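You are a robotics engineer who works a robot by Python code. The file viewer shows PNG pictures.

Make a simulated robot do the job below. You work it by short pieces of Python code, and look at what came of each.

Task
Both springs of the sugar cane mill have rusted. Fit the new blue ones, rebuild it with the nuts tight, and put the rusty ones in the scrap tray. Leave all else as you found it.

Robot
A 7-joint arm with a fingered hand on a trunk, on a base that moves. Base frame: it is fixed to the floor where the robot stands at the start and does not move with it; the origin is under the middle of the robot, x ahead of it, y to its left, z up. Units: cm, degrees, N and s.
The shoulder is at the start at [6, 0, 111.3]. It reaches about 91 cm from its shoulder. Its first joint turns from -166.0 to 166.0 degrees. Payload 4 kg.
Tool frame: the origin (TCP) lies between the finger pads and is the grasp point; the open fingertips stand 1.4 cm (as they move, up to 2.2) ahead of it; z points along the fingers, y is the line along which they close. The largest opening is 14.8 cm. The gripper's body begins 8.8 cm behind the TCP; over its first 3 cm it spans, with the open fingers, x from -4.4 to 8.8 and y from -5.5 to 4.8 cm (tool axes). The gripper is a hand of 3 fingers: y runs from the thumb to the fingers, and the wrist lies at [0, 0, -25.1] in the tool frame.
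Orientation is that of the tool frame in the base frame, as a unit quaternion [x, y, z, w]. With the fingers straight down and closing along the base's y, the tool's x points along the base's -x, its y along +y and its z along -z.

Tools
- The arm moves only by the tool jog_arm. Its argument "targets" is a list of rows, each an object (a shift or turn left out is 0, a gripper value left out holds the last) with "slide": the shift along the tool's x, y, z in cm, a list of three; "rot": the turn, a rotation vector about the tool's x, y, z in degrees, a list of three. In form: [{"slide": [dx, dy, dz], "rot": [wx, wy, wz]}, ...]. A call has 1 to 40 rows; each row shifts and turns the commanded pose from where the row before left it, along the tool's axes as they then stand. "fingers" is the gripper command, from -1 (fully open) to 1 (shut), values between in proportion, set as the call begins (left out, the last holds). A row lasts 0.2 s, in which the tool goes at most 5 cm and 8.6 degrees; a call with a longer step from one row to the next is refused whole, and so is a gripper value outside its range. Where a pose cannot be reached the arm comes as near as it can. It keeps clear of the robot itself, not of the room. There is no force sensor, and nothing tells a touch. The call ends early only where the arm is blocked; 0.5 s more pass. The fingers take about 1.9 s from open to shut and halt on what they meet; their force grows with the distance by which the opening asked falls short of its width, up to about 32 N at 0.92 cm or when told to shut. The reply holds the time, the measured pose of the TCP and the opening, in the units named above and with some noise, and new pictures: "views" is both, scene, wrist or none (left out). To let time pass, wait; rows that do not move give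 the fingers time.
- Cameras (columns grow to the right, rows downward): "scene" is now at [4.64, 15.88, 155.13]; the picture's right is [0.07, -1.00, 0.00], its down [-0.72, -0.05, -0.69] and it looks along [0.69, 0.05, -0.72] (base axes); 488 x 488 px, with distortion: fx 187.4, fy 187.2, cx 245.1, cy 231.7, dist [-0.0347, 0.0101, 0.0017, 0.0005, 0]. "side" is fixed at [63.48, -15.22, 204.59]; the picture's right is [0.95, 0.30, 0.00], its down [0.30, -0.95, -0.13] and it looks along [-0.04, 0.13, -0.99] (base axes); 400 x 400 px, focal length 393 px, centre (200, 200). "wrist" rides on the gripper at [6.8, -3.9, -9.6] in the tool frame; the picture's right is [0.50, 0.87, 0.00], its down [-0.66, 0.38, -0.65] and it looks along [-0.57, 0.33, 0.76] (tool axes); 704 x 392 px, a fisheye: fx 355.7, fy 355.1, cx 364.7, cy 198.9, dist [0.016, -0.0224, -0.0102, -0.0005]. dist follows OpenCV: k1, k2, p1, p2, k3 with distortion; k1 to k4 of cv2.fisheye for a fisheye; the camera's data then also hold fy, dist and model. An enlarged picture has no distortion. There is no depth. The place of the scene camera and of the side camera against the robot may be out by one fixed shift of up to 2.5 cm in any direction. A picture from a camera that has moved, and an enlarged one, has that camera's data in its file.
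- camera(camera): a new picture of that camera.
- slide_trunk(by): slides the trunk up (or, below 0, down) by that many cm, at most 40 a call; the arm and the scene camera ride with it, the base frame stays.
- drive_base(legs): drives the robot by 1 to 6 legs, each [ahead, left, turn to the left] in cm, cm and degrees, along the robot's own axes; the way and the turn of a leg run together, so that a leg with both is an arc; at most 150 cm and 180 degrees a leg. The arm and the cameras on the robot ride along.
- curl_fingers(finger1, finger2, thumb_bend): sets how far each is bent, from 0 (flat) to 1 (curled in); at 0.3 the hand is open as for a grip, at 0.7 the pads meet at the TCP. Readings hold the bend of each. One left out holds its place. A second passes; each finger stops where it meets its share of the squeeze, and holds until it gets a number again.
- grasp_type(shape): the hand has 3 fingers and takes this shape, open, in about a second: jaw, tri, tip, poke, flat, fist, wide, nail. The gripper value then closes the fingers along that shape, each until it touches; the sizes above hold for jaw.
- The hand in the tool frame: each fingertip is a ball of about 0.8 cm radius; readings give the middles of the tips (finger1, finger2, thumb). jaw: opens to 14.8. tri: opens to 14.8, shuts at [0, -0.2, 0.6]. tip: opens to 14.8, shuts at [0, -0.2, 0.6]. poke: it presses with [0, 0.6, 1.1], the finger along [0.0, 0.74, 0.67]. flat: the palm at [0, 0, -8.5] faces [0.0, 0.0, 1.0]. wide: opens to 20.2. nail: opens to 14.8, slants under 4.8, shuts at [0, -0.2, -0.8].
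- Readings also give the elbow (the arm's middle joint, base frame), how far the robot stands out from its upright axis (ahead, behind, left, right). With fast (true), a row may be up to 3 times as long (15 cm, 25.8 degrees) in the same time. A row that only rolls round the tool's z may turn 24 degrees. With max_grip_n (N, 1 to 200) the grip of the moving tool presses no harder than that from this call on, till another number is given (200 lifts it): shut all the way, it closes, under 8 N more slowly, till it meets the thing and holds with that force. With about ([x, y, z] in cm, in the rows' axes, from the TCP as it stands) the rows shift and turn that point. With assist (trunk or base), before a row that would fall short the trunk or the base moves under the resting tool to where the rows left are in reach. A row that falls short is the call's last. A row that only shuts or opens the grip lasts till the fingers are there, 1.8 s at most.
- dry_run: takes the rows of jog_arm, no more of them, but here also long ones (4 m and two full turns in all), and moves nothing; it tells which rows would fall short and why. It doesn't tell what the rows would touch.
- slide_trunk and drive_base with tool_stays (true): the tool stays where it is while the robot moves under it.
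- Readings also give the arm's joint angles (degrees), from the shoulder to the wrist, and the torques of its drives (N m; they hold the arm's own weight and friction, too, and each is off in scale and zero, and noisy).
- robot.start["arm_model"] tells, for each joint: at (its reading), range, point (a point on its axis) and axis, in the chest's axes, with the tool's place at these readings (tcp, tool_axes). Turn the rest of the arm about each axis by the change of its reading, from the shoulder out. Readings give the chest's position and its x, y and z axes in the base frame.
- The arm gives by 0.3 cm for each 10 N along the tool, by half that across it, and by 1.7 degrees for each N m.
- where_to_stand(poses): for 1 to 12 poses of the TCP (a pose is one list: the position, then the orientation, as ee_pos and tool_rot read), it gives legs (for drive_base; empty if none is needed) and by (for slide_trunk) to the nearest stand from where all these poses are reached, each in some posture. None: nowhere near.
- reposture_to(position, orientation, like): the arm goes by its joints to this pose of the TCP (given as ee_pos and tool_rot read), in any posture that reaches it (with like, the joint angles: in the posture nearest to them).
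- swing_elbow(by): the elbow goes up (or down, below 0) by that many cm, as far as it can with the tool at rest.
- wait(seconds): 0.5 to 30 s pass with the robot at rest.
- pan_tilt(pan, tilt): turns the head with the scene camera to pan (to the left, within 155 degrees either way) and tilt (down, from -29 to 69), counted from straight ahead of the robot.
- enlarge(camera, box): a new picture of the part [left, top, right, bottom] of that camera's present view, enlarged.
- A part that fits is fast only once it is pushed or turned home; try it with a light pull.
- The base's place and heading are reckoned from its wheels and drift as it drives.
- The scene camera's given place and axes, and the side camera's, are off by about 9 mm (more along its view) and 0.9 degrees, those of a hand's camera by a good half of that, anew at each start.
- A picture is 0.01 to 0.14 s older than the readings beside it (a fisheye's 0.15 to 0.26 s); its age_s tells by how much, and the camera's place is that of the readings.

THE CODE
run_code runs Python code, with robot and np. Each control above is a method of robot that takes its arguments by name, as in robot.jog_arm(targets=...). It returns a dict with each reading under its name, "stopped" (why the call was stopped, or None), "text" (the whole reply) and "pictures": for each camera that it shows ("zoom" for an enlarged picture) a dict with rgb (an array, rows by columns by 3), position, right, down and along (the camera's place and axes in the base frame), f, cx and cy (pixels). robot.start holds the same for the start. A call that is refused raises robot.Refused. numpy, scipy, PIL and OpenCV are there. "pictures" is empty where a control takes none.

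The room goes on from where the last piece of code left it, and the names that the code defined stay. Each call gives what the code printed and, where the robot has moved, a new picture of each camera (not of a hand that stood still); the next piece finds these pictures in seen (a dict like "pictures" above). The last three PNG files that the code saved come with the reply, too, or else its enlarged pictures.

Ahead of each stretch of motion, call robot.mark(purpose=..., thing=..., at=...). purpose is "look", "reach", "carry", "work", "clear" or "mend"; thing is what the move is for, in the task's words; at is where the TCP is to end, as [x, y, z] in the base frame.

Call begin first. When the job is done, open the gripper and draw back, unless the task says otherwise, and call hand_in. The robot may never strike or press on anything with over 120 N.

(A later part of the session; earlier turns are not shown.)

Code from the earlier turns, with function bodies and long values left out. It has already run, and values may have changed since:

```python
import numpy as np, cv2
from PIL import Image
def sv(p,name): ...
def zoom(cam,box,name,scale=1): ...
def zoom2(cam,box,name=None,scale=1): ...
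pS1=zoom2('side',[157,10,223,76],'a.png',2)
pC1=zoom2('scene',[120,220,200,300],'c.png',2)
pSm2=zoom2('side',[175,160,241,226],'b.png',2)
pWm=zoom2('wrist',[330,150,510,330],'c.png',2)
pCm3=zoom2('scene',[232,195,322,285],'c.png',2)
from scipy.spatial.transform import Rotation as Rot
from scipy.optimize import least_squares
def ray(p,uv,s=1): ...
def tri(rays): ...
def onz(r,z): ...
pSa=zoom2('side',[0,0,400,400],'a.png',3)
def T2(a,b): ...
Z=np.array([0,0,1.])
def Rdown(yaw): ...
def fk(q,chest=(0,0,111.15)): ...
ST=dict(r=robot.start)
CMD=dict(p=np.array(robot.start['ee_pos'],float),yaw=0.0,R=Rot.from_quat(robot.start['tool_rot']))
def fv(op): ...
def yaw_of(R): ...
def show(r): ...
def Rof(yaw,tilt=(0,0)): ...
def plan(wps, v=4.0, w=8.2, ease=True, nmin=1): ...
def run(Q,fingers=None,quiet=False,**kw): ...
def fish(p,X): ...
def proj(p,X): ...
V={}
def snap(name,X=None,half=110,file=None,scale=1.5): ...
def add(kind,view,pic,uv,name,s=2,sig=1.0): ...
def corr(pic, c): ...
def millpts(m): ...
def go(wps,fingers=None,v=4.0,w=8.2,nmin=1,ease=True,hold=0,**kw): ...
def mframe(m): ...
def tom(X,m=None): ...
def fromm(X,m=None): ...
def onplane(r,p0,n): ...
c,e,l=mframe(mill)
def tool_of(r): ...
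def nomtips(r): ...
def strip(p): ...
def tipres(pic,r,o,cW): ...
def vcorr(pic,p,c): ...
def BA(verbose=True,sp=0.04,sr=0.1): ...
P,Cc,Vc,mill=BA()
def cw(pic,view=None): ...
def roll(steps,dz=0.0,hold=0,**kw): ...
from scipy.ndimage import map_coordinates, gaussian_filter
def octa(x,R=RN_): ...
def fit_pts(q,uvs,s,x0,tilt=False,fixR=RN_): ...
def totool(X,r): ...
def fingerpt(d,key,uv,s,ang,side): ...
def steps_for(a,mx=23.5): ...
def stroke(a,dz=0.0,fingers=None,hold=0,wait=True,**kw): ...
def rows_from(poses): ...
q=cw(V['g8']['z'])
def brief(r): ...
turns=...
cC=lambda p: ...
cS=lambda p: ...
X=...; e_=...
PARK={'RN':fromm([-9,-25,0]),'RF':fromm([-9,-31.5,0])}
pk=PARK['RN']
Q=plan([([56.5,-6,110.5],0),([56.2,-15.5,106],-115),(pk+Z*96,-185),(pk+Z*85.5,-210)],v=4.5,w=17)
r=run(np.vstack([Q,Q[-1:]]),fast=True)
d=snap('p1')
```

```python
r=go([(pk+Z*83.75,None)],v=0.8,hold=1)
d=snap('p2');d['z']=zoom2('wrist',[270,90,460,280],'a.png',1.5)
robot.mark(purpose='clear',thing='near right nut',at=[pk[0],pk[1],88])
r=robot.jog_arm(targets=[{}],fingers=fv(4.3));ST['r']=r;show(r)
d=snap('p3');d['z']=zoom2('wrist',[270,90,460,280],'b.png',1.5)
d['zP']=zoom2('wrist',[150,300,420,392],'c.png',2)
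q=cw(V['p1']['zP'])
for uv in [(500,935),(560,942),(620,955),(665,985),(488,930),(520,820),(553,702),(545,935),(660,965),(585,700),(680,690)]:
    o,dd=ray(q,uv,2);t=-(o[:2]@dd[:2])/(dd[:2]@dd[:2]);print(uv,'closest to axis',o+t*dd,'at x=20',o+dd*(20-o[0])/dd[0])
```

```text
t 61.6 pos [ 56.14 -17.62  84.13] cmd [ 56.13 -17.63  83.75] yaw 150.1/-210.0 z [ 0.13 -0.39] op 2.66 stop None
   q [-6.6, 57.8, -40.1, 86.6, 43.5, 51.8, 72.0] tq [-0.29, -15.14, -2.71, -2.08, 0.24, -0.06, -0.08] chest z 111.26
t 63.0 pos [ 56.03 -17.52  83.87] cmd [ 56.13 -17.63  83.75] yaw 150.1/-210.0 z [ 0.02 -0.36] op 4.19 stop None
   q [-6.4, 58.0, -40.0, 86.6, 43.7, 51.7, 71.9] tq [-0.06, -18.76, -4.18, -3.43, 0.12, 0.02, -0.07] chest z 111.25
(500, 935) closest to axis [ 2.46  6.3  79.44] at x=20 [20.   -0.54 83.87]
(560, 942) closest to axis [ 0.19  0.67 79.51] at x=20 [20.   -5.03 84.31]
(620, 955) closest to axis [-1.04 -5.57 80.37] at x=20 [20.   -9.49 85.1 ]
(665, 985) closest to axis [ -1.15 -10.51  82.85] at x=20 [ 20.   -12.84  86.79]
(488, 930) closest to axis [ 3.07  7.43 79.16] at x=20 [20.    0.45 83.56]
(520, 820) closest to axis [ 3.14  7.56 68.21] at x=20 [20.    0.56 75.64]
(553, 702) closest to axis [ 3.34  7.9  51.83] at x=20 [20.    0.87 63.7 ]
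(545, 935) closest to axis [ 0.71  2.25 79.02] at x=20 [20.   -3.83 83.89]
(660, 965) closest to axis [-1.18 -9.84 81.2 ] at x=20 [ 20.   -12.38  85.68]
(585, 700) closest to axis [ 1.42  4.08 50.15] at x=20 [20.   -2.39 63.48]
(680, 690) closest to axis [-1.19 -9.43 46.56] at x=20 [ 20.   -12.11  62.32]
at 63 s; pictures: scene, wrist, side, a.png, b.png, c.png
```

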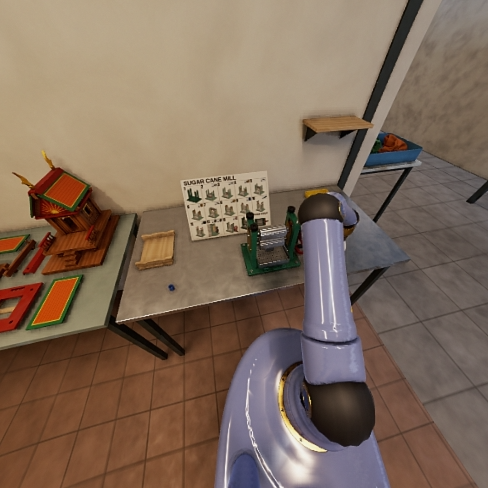

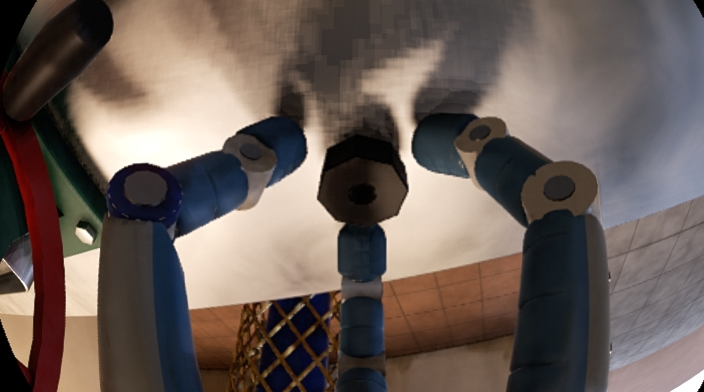

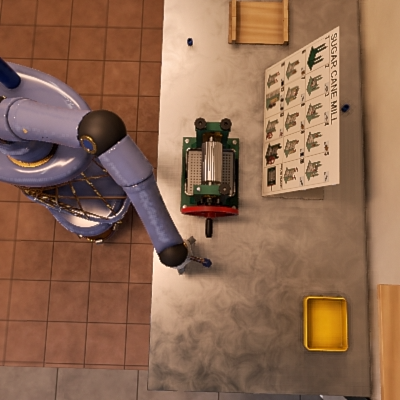

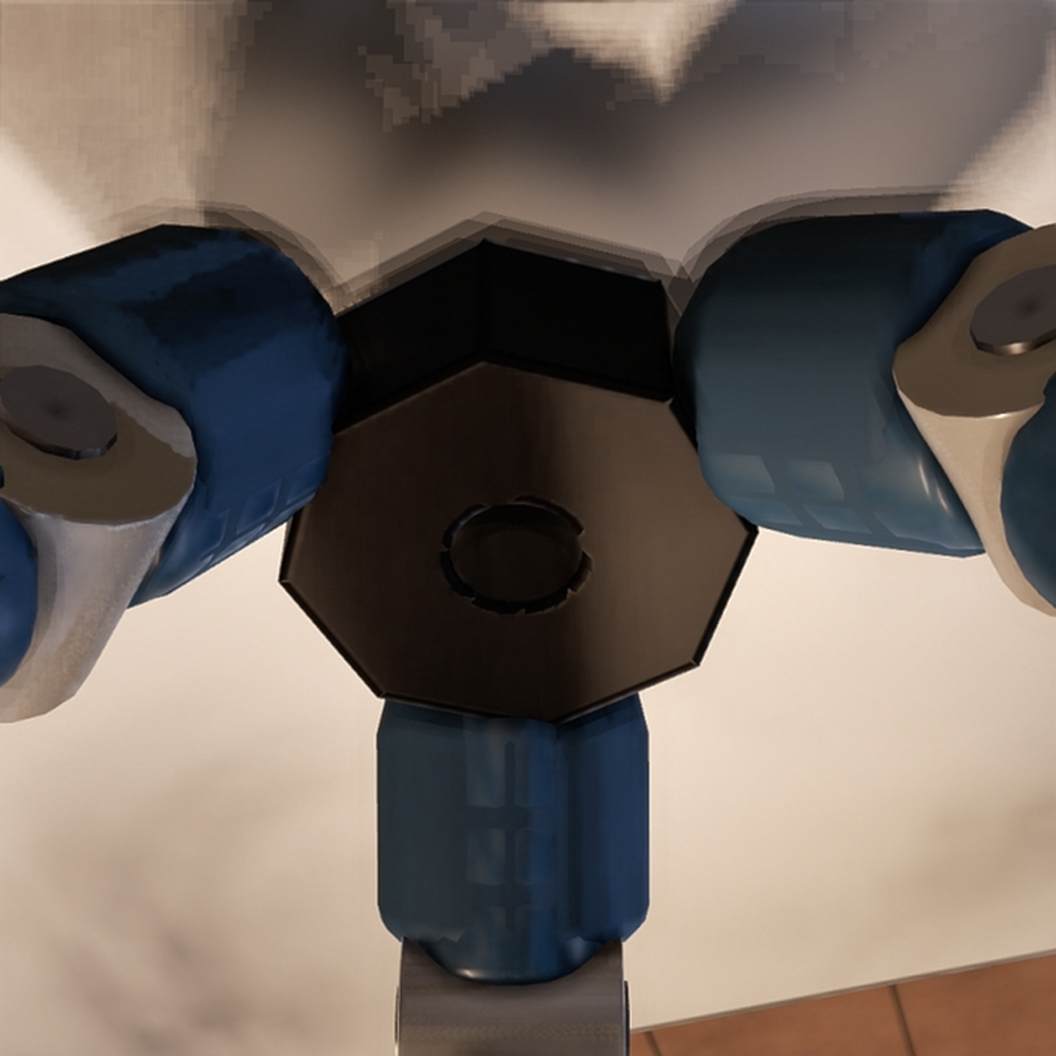

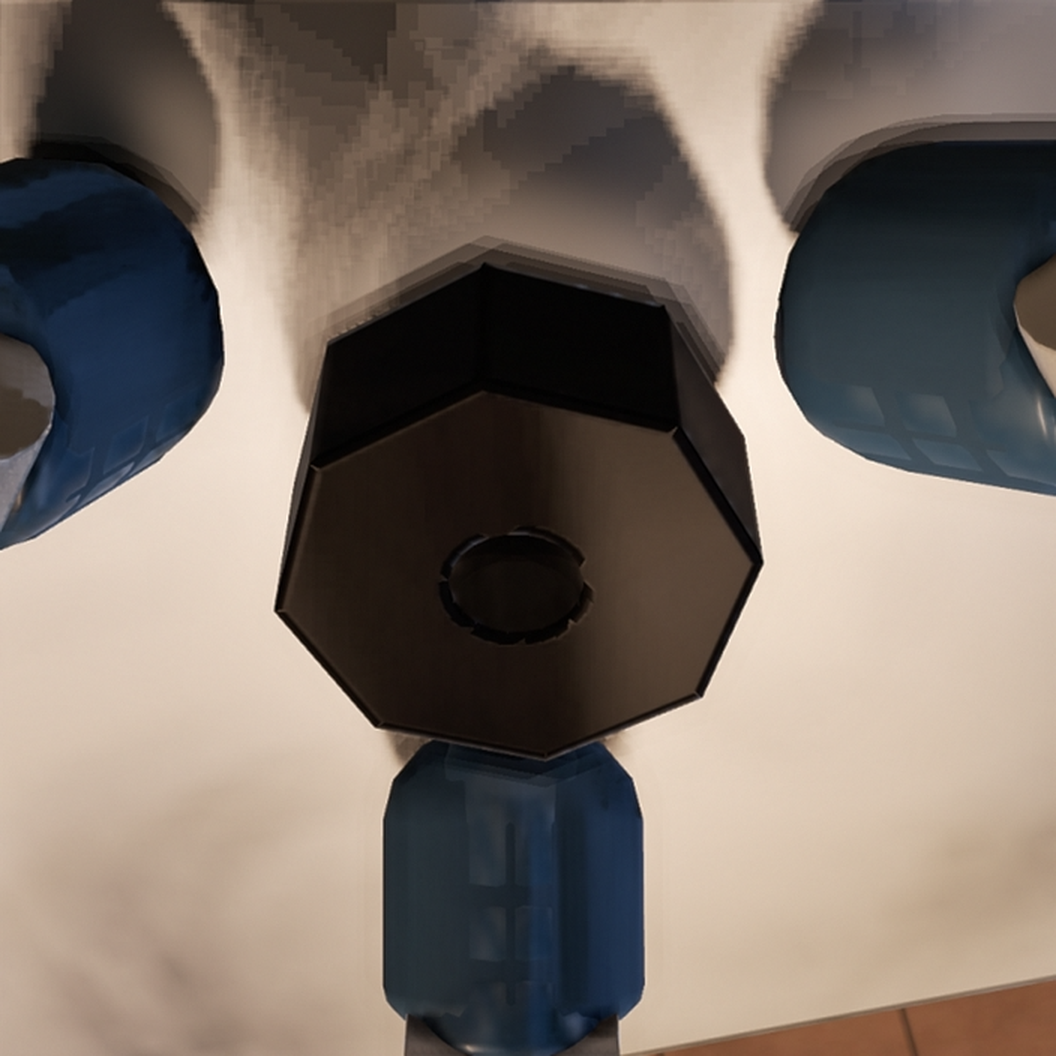

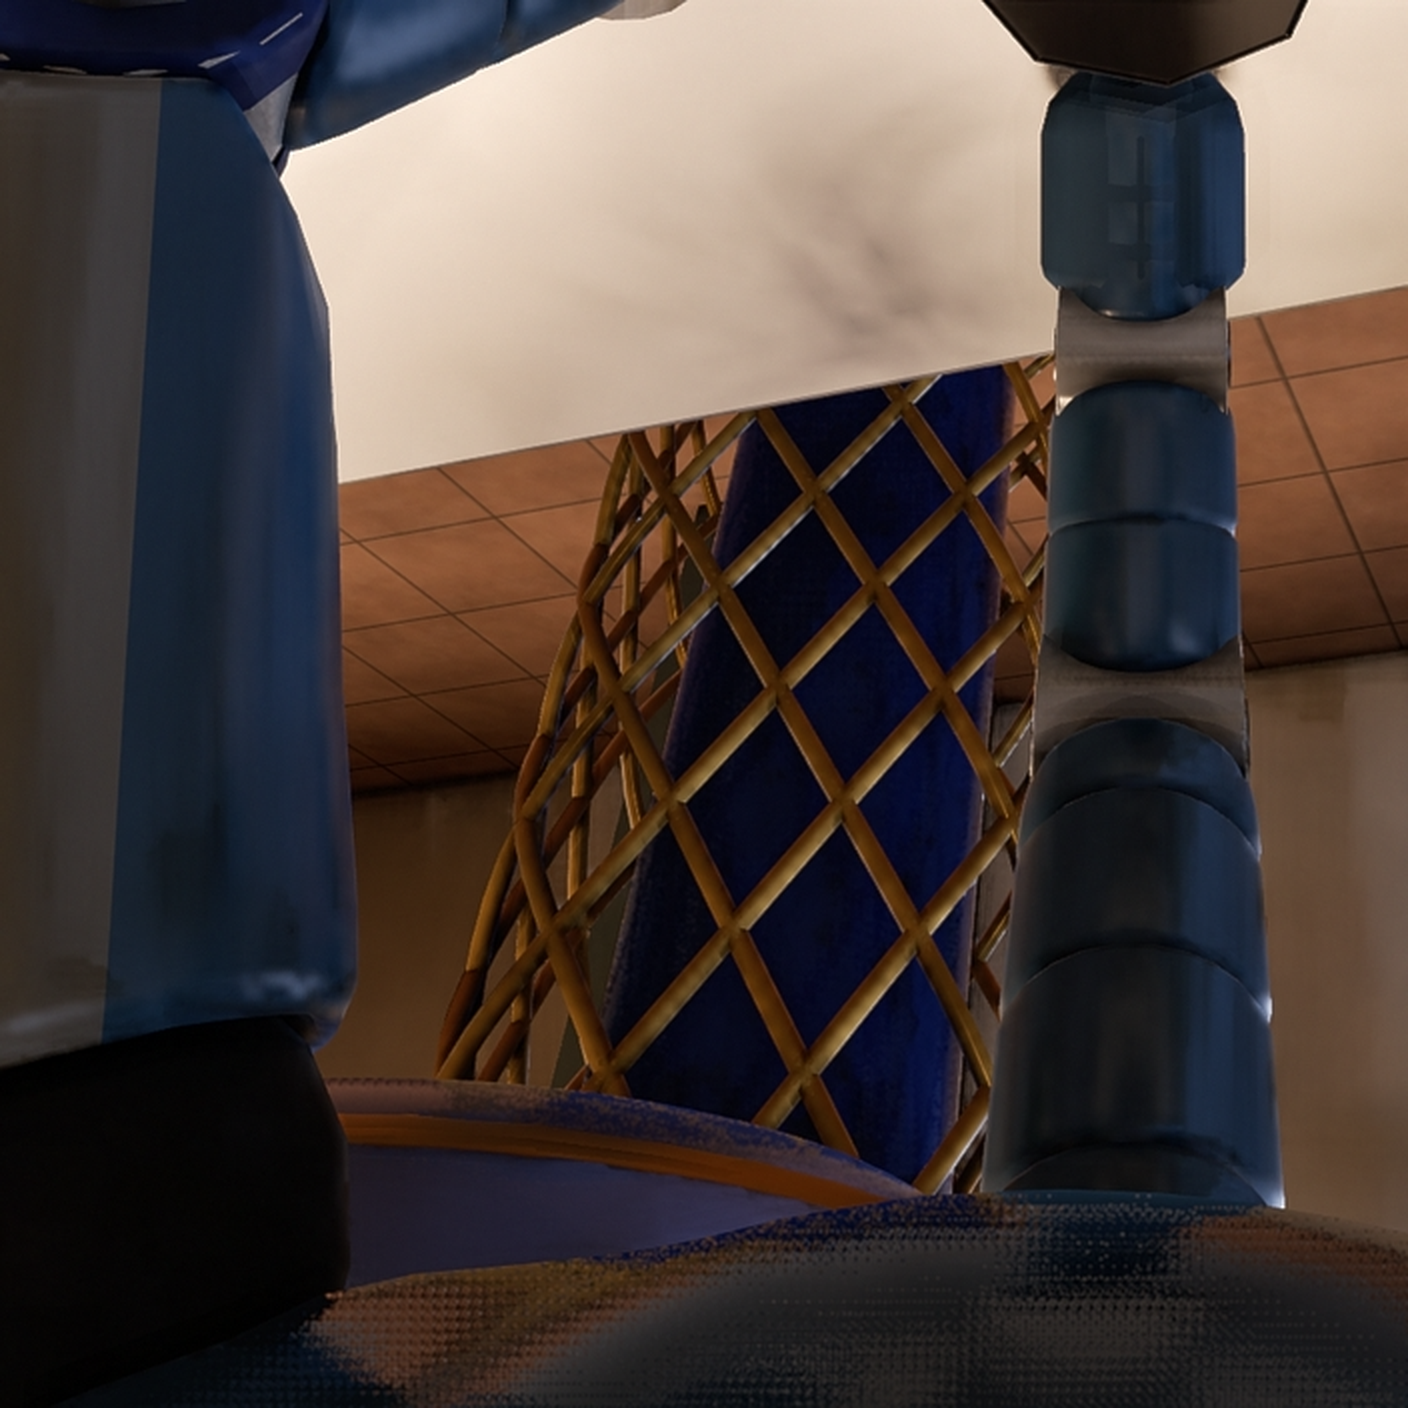

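```python
from scipy.optimize import minimize
def grads(pic,sig):
    g=np.log(pic['rgb'].astype(float)+12)
    return [gaussian_filter(g,(sig,sig,0),order=(0,1,0)),gaussian_filter(g,(sig,sig,0),order=(1,0,0))]
def edge_score(G,q,A,B,n=12,cap=0.05):
    a=proj(q,A);b=proj(q,B);t=np.linspace(.08,.92,n)[None,:,None]
    pts=(a[:,None]*(1-t)+b[:,None]*t).reshape(-1,2);dd=b-a;nr=np.c_[dd[:,1],-dd[:,0]]/np.linalg.norm(dd,axis=1)[:,None];nr=np.repeat(nr,n,0)
    s=0
    for ch in range(3):
        gx=map_coordinates(G[0][...,ch],pts.T[::-1],order=1,cval=0);gy=map_coordinates(G[1][...,ch],pts.T[::-1],order=1,cval=0)
        s=s+(gx*nr[:,0]+gy*nr[:,1])**2
    s=np.sqrt(s/3)
    return (s/(s+cap)).mean()
def nut_edges(x,q):
    top=octa(x);A=[top];B=[np.roll(top,-1,0)]
    up=Z if len(x)==4 else Rot.from_rotvec([x[4],x[5],0],degrees=True).apply(Z)
    mid=(top+np.roll(top,-1,0))/2;vis=np.einsum('ij,ij->i',mid-x[:3],q['position']-mid)>0
    A.append(top[vis]-1.42*up);B.append(np.roll(top,-1,0)[vis]-1.42*up)
    a=np.radians(np.arange(0,360,60));hp=x[:3]+0.44*np.c_[np.cos(a),np.sin(a),0*a]
    A.append(hp);B.append(np.roll(hp,-1,0))
    return np.vstack(A),np.vstack(B)
def draw(pic,q,A,B,file,scale=1,col=(0,255,0)):
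    im=np.ascontiguousarray(pic['rgb'].astype(np.uint8)).copy()
    im=np.clip(255*(im/255.)**0.7,0,255).astype(np.uint8)
    if scale!=1: im=cv2.resize(im,None,fx=scale,fy=scale,interpolation=cv2.INTER_CUBIC)
    for a,b in zip((proj(q,A)+.5)*scale-.5,(proj(q,B)+.5)*scale-.5): cv2.line(im,tuple((a*16).astype(int)),tuple((b*16).astype(int)),col,1,cv2.LINE_AA,4)
    if file: Image.fromarray(im).save(file)
    return im
def fitnut(pic,X0,freez=True,rng=0.3,file=None,q=None):
    q=q or cw(pic);G=grads(pic,4);best=[]
    for dx in np.arange(-rng,rng+.01,.075):
        for dy in np.arange(-rng,rng+.01,.075):
            for a in np.arange(0,45,7.5):
                x=np.r_[X0[0]+dx,X0[1]+dy,X0[2],a];best.append((edge_score(G,q,*nut_edges(x,q),n=5,cap=.02),tuple(x)))
    best.sort(reverse=True);G2=grads(pic,1.8);out=[]
    for s,x in best[:4]:
        x=np.array(x)
        for Gi,cap in ((G,.02),(G2,.04)):
            sc=np.array([.04,.04,.04 if freez else 0,2])
            o=minimize(lambda u:-edge_score(Gi,q,*nut_edges(x+u*sc,q),cap=cap),np.zeros(4),method='Nelder-Mead',options=dict(initial_simplex=np.vstack([np.zeros(4),np.eye(4)]),xatol=.02,fatol=1e-5))
            x=x+o.x*sc
        out.append((-o.fun,tuple(x)))
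    s,x=max(out);x=np.array(x)
    if file: draw(pic,q,*nut_edges(x,q),file)
    return x,s
import time;t0=time.time()
print(fitnut(V['g1']['z'],P['RN']),fitnut(V['g8']['z'],P['RN']+[0,0,.35]),time.time()-t0)
x,s=fitnut(V['p3']['z'],pk+Z*83.9);print(x,s);NUTP={'RN':x}
T=P['RF'].copy()
robot.mark(purpose='reach',thing='far right nut',at=[T[0],T[1],106.3])
Q=plan([(pk+Z*89,-212),(pk+[0.5,1,104],-235),([60.5,-6,111],-265),([T[0],T[1],109.5],-280),([T[0],T[1],106.3],-282)],v=4.5,w=8.3)
print(len(Q));print(robot.dry_run(targets=rows_from([(k[:3],Rof(k[3])) for k in Q]))['text'])
r=run(np.vstack([Q,Q[-1:]]),fingers=fv(4.5))
d=snap('RF0');d['z']=zoom2('wrist',[270,90,460,280])
print(fitnut(d['z'],T,file='a.png'))
```

```text
(array([ 57.05,  -0.17, 106.54,  16.63]), np.float64(0.6402135867432163)) (array([ 56.96,  -0.31, 106.91,  30.86]), np.float64(0.6770861168509092)) 2.986149549484253
[ 56.08 -17.55  83.86   6.65] 0.6735530646977068
13
every row is in reach
fingertips at the last pose, as now bent (base frame): [[61.3, -0.6, 105.7], [62.4, 4.4, 105.7], [66.2, 1.0, 105.7]]
t 66.0 pos [ 63.39   1.33 106.53] cmd [ 63.33   1.62 106.3 ] yaw 78.1/-282.0 z [0. 0.] op 4.35 stop None
   q [-28.9, 53.6, -62.4, 59.9, 45.5, 88.5, 170.7] tq [-0.16, -18.88, -4.92, -3.62, -0.01, -0.1, -0.09] chest z 111.31
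(array([ 63.24,   1.71, 106.67,  16.21]), np.float64(0.6626495842073732))
at 66 s; pictures: scene, wrist, side, a.png
```

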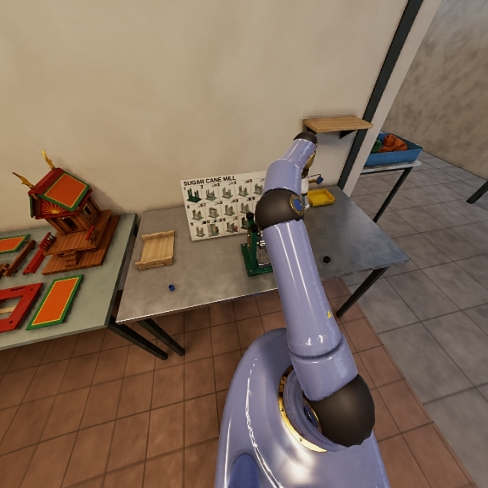

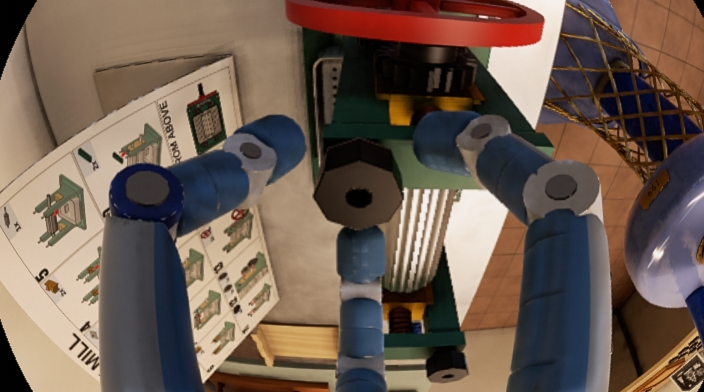

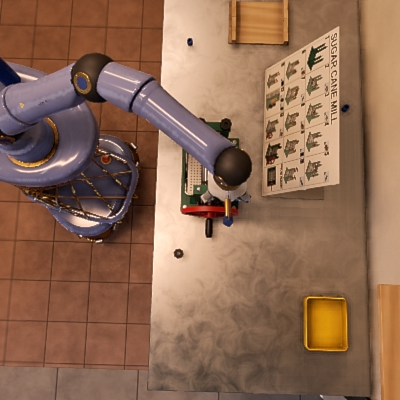

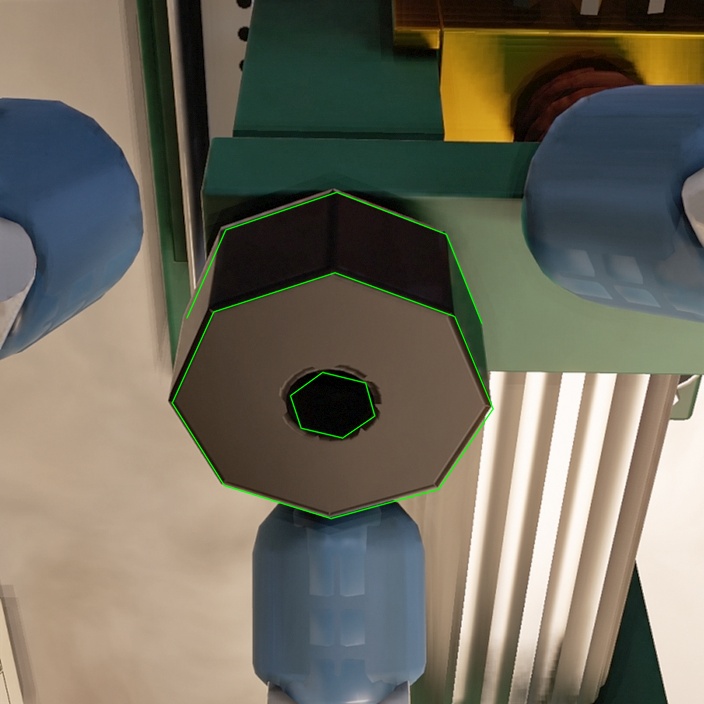

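```python
PITCH=0.125
def unscrew(n,turns=0.0,a=370,first=True,pull=0.3,h0=106.53):
    for k in range(n):
        if k>0 or not first:
            h=h0+PITCH*turns
            r=stroke(-a,dz=h-0.33-CMD['p'][2],fingers=fv(4.0),quiet=True)
            if r['stopped']: return turns,r
        r=stroke(a,dz=PITCH+(pull if k==n-1 else 0.03),fingers=1.0,quiet=True,max_grip_n=(200 if turns==0 else 12),hold=1 if k==n-1 else 0)
        turns+=a/360;brief(r)
        if r['stopped']: break
    return turns,r
robot.mark(purpose='work',thing='far right nut',at=[T[0],T[1],107.0])
turns,r=unscrew(4)
show(r)
d=snap('RF1');d['z']=zoom2('wrist',[270,90,460,280])
print(fitnut(d['z'],T+Z*.6,file='a.png'))
```

```text
t 70.9 z 106.54 cmd 106.45 xy [63.39, 1.32] J7 -173.5 tq [-2.9, -19.08, 3.25, -5.61, 1.43, -0.78, -0.11] op 2.55 None
t 80.6 z 106.48 cmd 106.48 xy [63.34, 1.67] J7 -172.1 tq [-0.11, -20.36, 0.92, -5.27, 0.29, 0.46, -0.06] op 2.66 None
t 90.0 z 106.53 cmd 106.61 xy [63.31, 1.67] J7 -172.2 tq [1.26, -20.36, -0.17, -5.6, -0.4, 0.32, -0.07] op 2.57 None
t 99.6 z 107.13 cmd 107.01 xy [63.28, 1.63] J7 -171.8 tq [-0.29, -19.2, 1.04, -4.79, 0.33, 0.22, -0.01] op 2.53 None
t 99.6 pos [ 63.28   1.63 107.13] cmd [ 63.33   1.62 107.01] yaw 88.1/88.0 z [ 0.08 -0.08] op 2.53 stop None
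   q [4.9, 41.4, 12.7, 59.2, -8.6, 80.1, -171.8] tq [-0.29, -19.2, 1.04, -4.79, 0.33, 0.22, -0.01] chest z 111.36
(array([ 63.14,   1.63, 107.44,   4.95]), np.float64(0.6198044337754618))
at 100 s; pictures: scene, wrist, side, a.png
```

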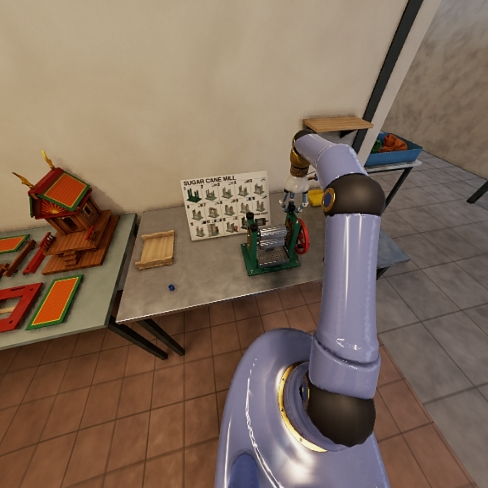

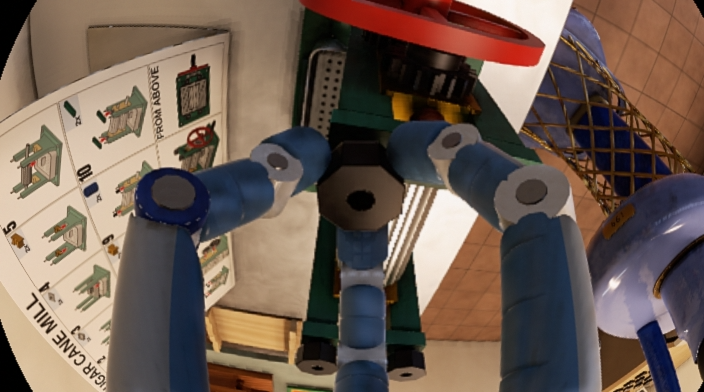

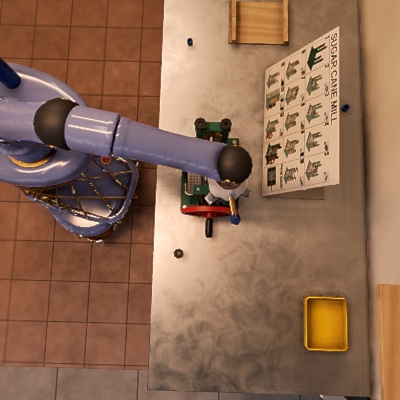

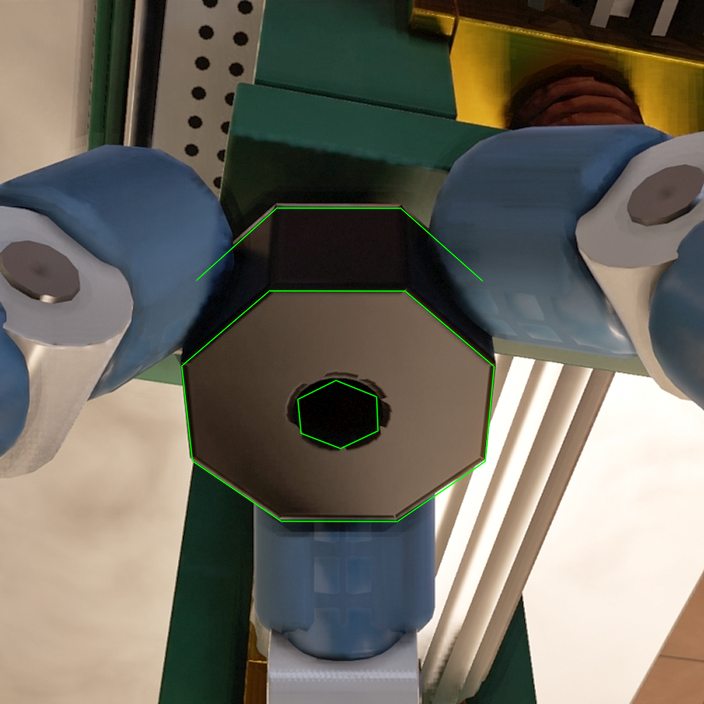

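```python
pk=PARK['RF'];p=CMD['p'].copy()
robot.mark(purpose='carry',thing='far right nut',at=[pk[0],pk[1],83.5])
Q1=plan([(p+Z*1.8,86)],v=0.9,ease=False)
sv_=dict(CMD);CMD['p']=Q1[-1][:3];CMD['yaw']=Q1[-1][3]
Q2=plan([([62.5,-5,110.5],72),([59.3,-20,104],52),(pk+Z*92,42),(pk+Z*84.6,40)],v=4.5)
CMD.update(sv_)
Q=np.vstack([Q1,Q2,np.r_[pk+Z*83.9,40,0,0],np.r_[pk+Z*83.5,40,0,0]])
print(len(Q));print(robot.dry_run(targets=rows_from([(k[:3],Rof(k[3])) for k in Q]))['text'])
r=run(Q)
d=snap('p4');d['z']=zoom2('wrist',[270,90,460,280])
print(fitnut(d['z'],pk+Z*83.9,file='a.png'))
```

```text
17
every row is in reach
fingertips at the last pose, as now bent (base frame): [[56.0, -24.3, 83.0], [58.7, -22.0, 83.1], [59.3, -25.5, 83.0]]
t 103.5 pos [ 57.96 -24.08  83.64] cmd [ 57.96 -23.86  83.5 ] yaw 39.9/40.0 z [-0.25  0.03] op 2.51 stop None
   q [24.8, 57.0, 0.0, 72.9, 0.1, 50.3, -154.7] tq [-0.44, -20.75, 0.11, -4.35, 0.06, -0.06, -0.03] chest z 111.35
(array([ 58.01, -23.87,  83.92,  -0.89]), np.float64(0.6496239146429553))
at 103 s; pictures: scene, wrist, side, a.png
```

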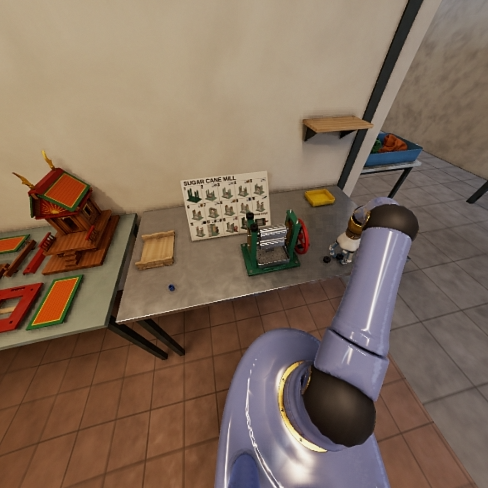

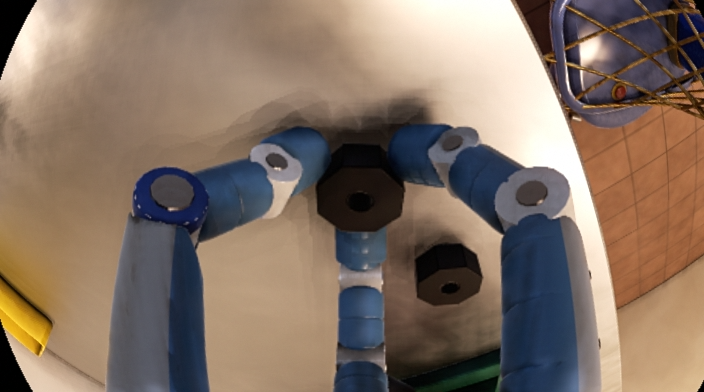

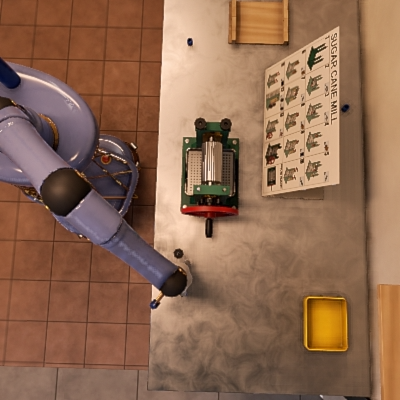

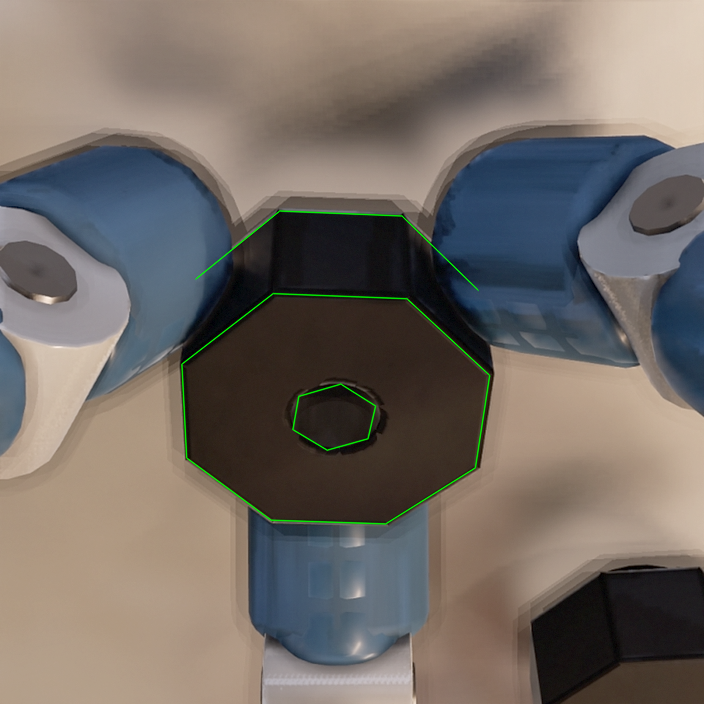

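```python
NUTP['RF']=np.array([58.01,-23.87,83.9,-0.9])
YM=mill[2]
def chain(*segs):
    sv_=dict(CMD);out=[]
    for wps,kw in segs:
        Qs=plan(wps,**kw);out.append(Qs);CMD.update(p=Qs[-1][:3].copy(),yaw=Qs[-1][3],tilt=Qs[-1][4:6].copy())
    CMD.update(sv_);return np.vstack(out)
def here(): return np.r_[CMD['p'],CMD['yaw'],CMD['tilt']][None]
def dry(Q):
    sv_=dict(CMD)
    t=robot.dry_run(targets=rows_from([(k[:3],Rof(k[3],k[4:6])) for k in Q[:40]]))['text'];print(len(Q),t.split('\n')[0] if t.startswith('every') else t);return t.startswith('every')
G=fromm([0,-mill[4]+0.64,104.6])
robot.mark(purpose='reach',thing='right bridge',at=list(G))
Q=np.vstack([here(),plan([(pk+Z*88,39),(pk+[0,2,104],30),([59.6,-6,110],20),(G+Z*3.5,YM),(G,YM)],v=4.2)]);Q=np.vstack([Q,Q[-1:]])
if dry(Q): r=run(Q,fingers=fv(5.4))
d=snap('B0');d['z']=zoom2('wrist',[215,40,505,330],'a.png',1.5)
```

```text
16 every row is in reach
t 108.0 pos [ 60.06   1.18 104.75] cmd [ 59.96   1.3  104.6 ] yaw 16.3/16.3 z [-0.24  0.08] op 5.19 stop None
   q [-2.8, 34.8, -2.7, 74.1, 1.7, 71.2, -106.3] tq [0.24, -17.08, 0.15, -5.63, 0.11, 0.08, -0.12] chest z 111.23
at 108 s; pictures: scene, wrist, side, a.png
```

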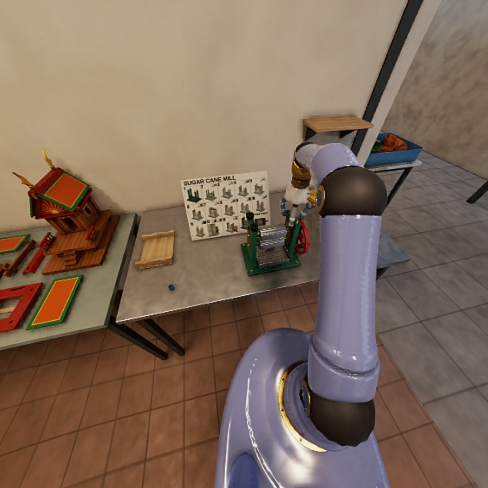

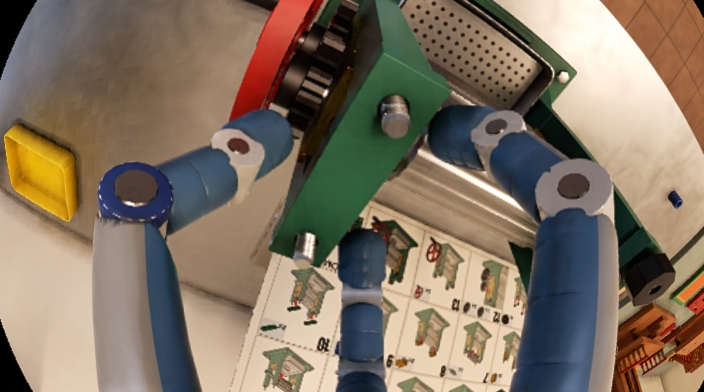

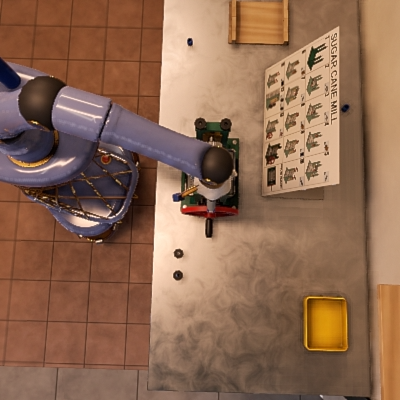

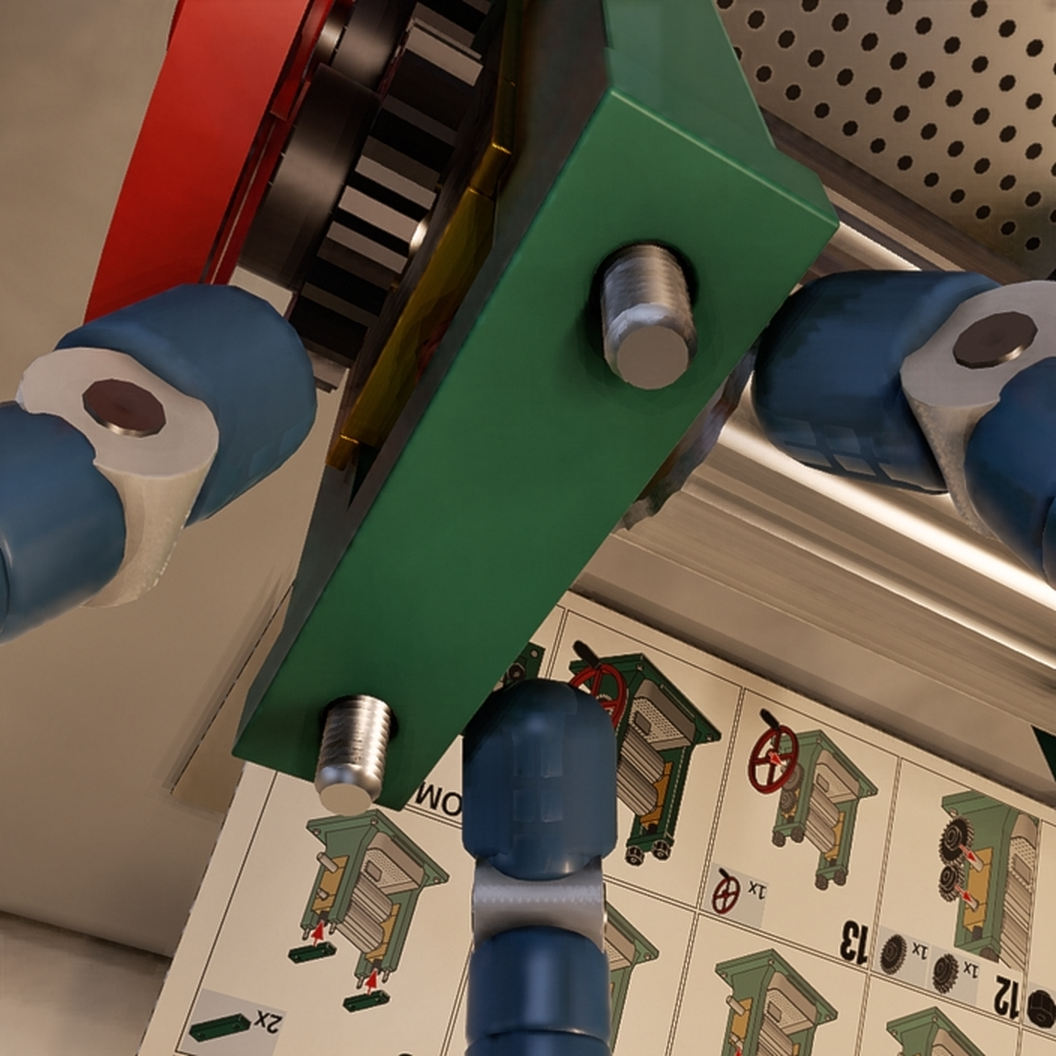

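```python
q=cw(d['z'])
for z in (104.5,):
    print([tom(onz(ray(q,uv,1.5),z)) for uv in [(612,88),(838,224),(233,753),(404,808)]])
print(tri([ray(q,(651,356),1.5),(P['RN'],Z)]),tri([ray(q,(346,798),1.5),(P['RF'],Z)]))
r=robot.jog_arm(targets=[{}],fingers=1.0,max_grip_n=10);ST['r']=r;show(r);print(r['fingertips'])
d=snap('B1');d['z']=zoom2('wrist',[215,40,505,330],'a.png',1)
robot.mark(purpose='carry',thing='right bridge',at=list(G+Z*3.3))
r=go([(G+Z*3.4,None)],v=0.8,hold=1);print(r['fingertips'])
d=snap('B2');d['z']=zoom2('wrist',[215,20,505,310],'b.png',1.5)
```

```text
[array([ -4.68,  -9.84, 104.5 ]), array([ -4.69,  -7.48, 104.5 ]), array([  4.78,  -9.78, 104.5 ]), array([  4.71,  -7.37, 104.5 ])]
(array([ 56.99,  -0.28, 105.66]), array([0.05, 0.05])) (array([ 63.35,   1.6 , 105.78]), array([0.03, 0.03]))
t 109.3 pos [ 60.06   1.2  104.75] cmd [ 59.96   1.3  104.6 ] yaw 16.3/16.3 z [-0.24  0.08] op 3.08 stop None
   q [-2.8, 34.8, -2.7, 74.1, 1.7, 71.2, -106.4] tq [0.33, -17.33, -0.49, -5.71, -0.18, 0.08, -0.05] chest z 111.23
[[2.16, 1.33, 0.69], [-1.79, 1.19, 0.7], [-0.03, -2.53, 0.66]]
t 110.9 pos [ 60.03   1.26 108.06] cmd [ 59.96   1.3  108.  ] yaw 16.3/16.3 z [-0.24  0.08] op 2.84 stop None
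   q [-2.7, 33.8, -2.4, 69.7, 1.5, 76.6, -106.1] tq [0.02, -17.96, -0.28, -6.0, 0.03, 0.01, -0.09] chest z 111.23
[[1.35, 1.03, 0.3], [-1.18, 1.01, 0.39], [-0.03, -2.53, 0.66]]
at 111 s; pictures: scene, wrist, side, a.png, b.png
```

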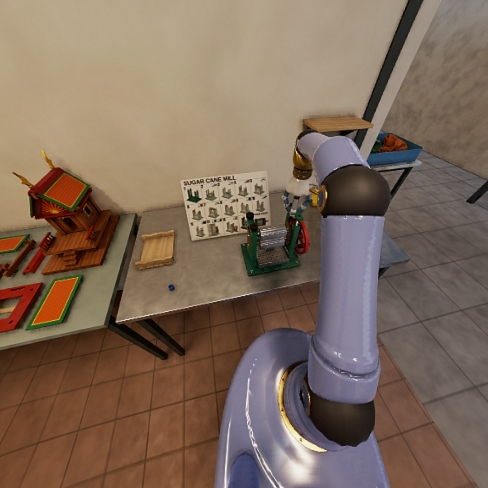

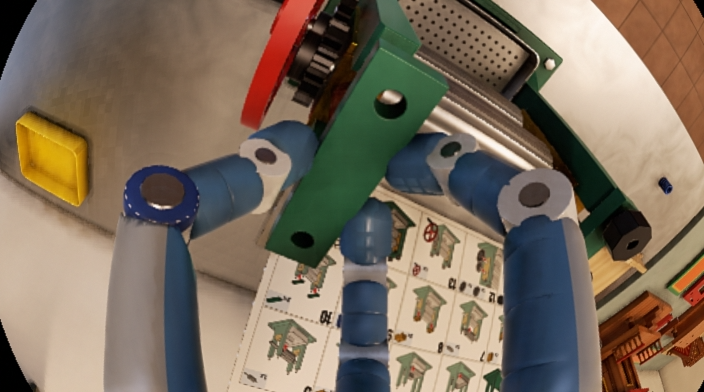

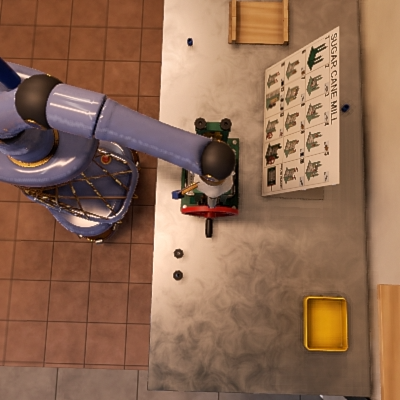

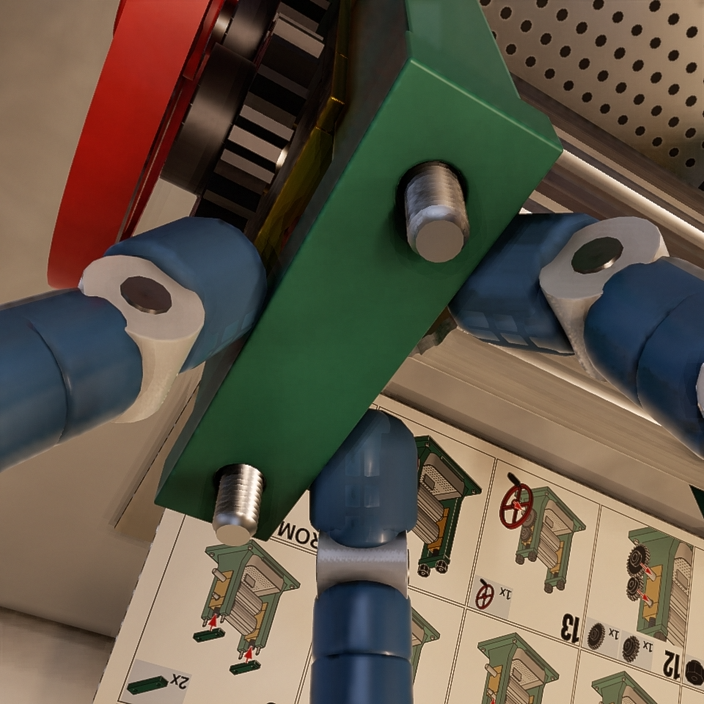

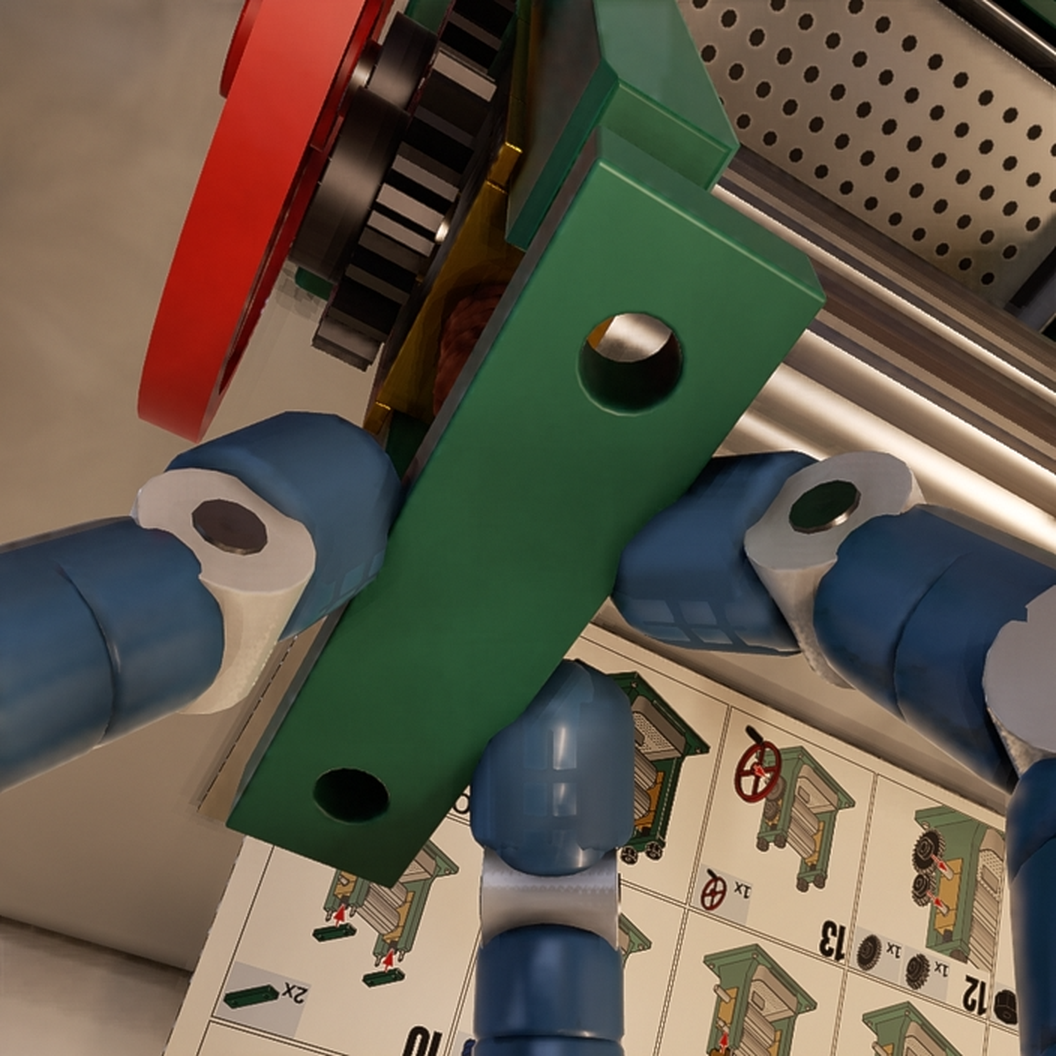

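```python
BL_,BW_,BH_=4.72,1.19,1.15
def bridge_pts(x):
    R=Rot.from_euler('ZYX',[x[3],x[4],x[5]],degrees=True)
    loc=np.array([[-BL_,-BW_,0],[-BL_,BW_,0],[BL_,-BW_,0],[BL_,BW_,0],[-3.32,0,0],[3.32,0,0],[-BL_,-BW_,-BH_],[-BL_,BW_,-BH_]])
    return R.apply(loc)+x[:3]
def fit_bridge(q,uvs,s,x0):
    idx=[i for i,u in enumerate(uvs) if u is not None];U=(np.array([uvs[i] for i in idx],float)+.5)/s-.5
    o=least_squares(lambda x:(proj(q,bridge_pts(x))[idx]-U).ravel(),x0);return o.x,np.sqrt(2*o.cost/U.size)
x,e_=fit_bridge(cw(V['B0']['z']),[(612,88),(838,224),(233,753),(404,808),None,None,None,(820,176)],1.5,np.r_[G,YM,0,0]);print(tom(x[:3]),x[3:],e_)
x,e_=fit_bridge(cw(V['B2']['z']),[(600,162),(826,297),(226,824),(392,887),(631,362),(351,795),(599,124),(808,257)],1.5,np.r_[G+Z*3,YM,0,0]);print(tom(x[:3]),x[3:],e_,totool(x[:3],V['B2']['r']))
```

```text
[  0.03  -8.61 104.5 ] [16.81  0.05  0.27] 0.9283639555234571
[  0.08  -8.82 107.96] [16.3  -0.95  2.33] 0.8755615707946334 [-0.03 -0.85  0.09]
at 111 s; pictures: none, as the robot has not moved
```

```python
pk=fromm([-9.3,-37.6,0]);p=CMD['p'].copy()
robot.mark(purpose='carry',thing='right bridge',at=[pk[0],pk[1],83.3])
Q=plan([([60,-6,109],YM),([59.6,-24,103],YM),(pk+Z*91,YM),(pk+Z*84.2,YM)],v=4.2)
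Q=np.vstack([Q,np.r_[pk+Z*83.6,YM,0,0],np.r_[pk+Z*83.25,YM,0,0]])
if dry(Q): r=run(Q);print(r['fingertips'])
d=snap('B3');d['z']=zoom2('wrist',[215,20,505,310],'b.png',1)
```

```text
15 every row is in reach
t 114.3 pos [ 59.39 -30.02  83.52] cmd [ 59.39 -29.8   83.25] yaw 16.3/16.3 z [-0.11 -0.02] op 2.76 stop None
   q [27.4, 64.5, -4.0, 57.6, 4.3, 58.1, -137.8] tq [-0.46, -20.72, -0.35, -4.47, 0.11, -0.21, -0.05] chest z 111.47
[[1.11, 1.01, 0.33], [-0.86, 1.0, 0.27], [-0.03, -2.53, 0.66]]
at 114 s; pictures: scene, wrist, side, b.png
```

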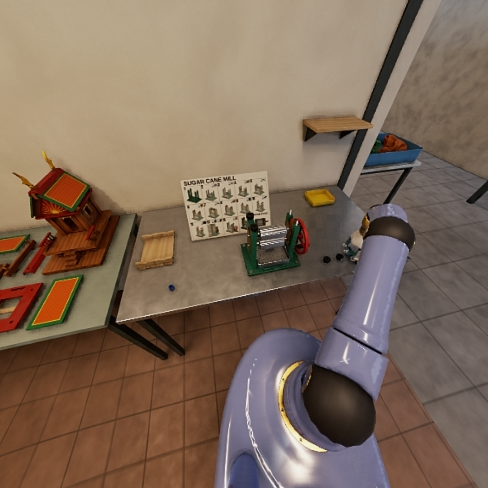

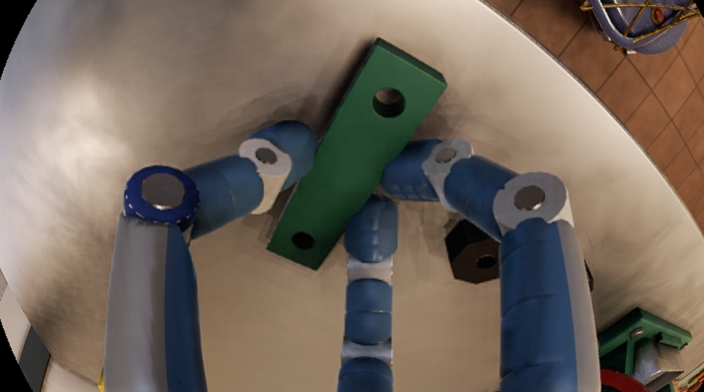

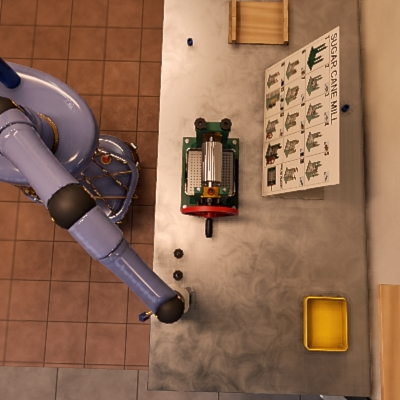

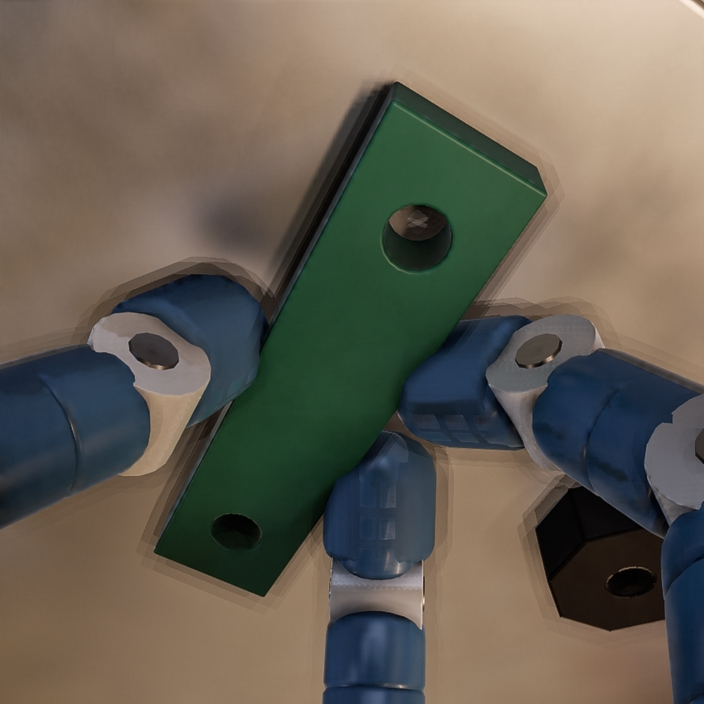

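```python
robot.mark(purpose='clear',thing='right bridge',at=[pk[0],pk[1],88])
r=robot.jog_arm(targets=[{}],fingers=fv(4.8));ST['r']=r;show(r);print(r['fingertips'],r['bend'])
d=snap('B4');d['z']=zoom2('wrist',[215,20,505,310],'c.png',1)
pA=zoom2('scene',[278,205,312,239],'a.png',2)
pB=zoom2('side',[185,165,235,215],'b.png',2)
```

```text
t 115.8 pos [ 59.41 -29.97  83.47] cmd [ 59.39 -29.8   83.25] yaw 16.3/16.3 z [-0.13  0.1 ] op 5.35 stop None
   q [27.4, 64.6, -4.0, 57.5, 4.3, 58.2, -137.8] tq [0.53, -19.71, -0.56, -4.33, -0.04, 0.16, -0.03] chest z 111.46
[[2.63, 1.58, 0.6], [-2.83, 1.77, 0.55], [-0.05, -3.76, 0.58]] [0.58, 0.57, 0.54]
at 116 s; pictures: scene, wrist, side, c.png, a.png, b.png
```

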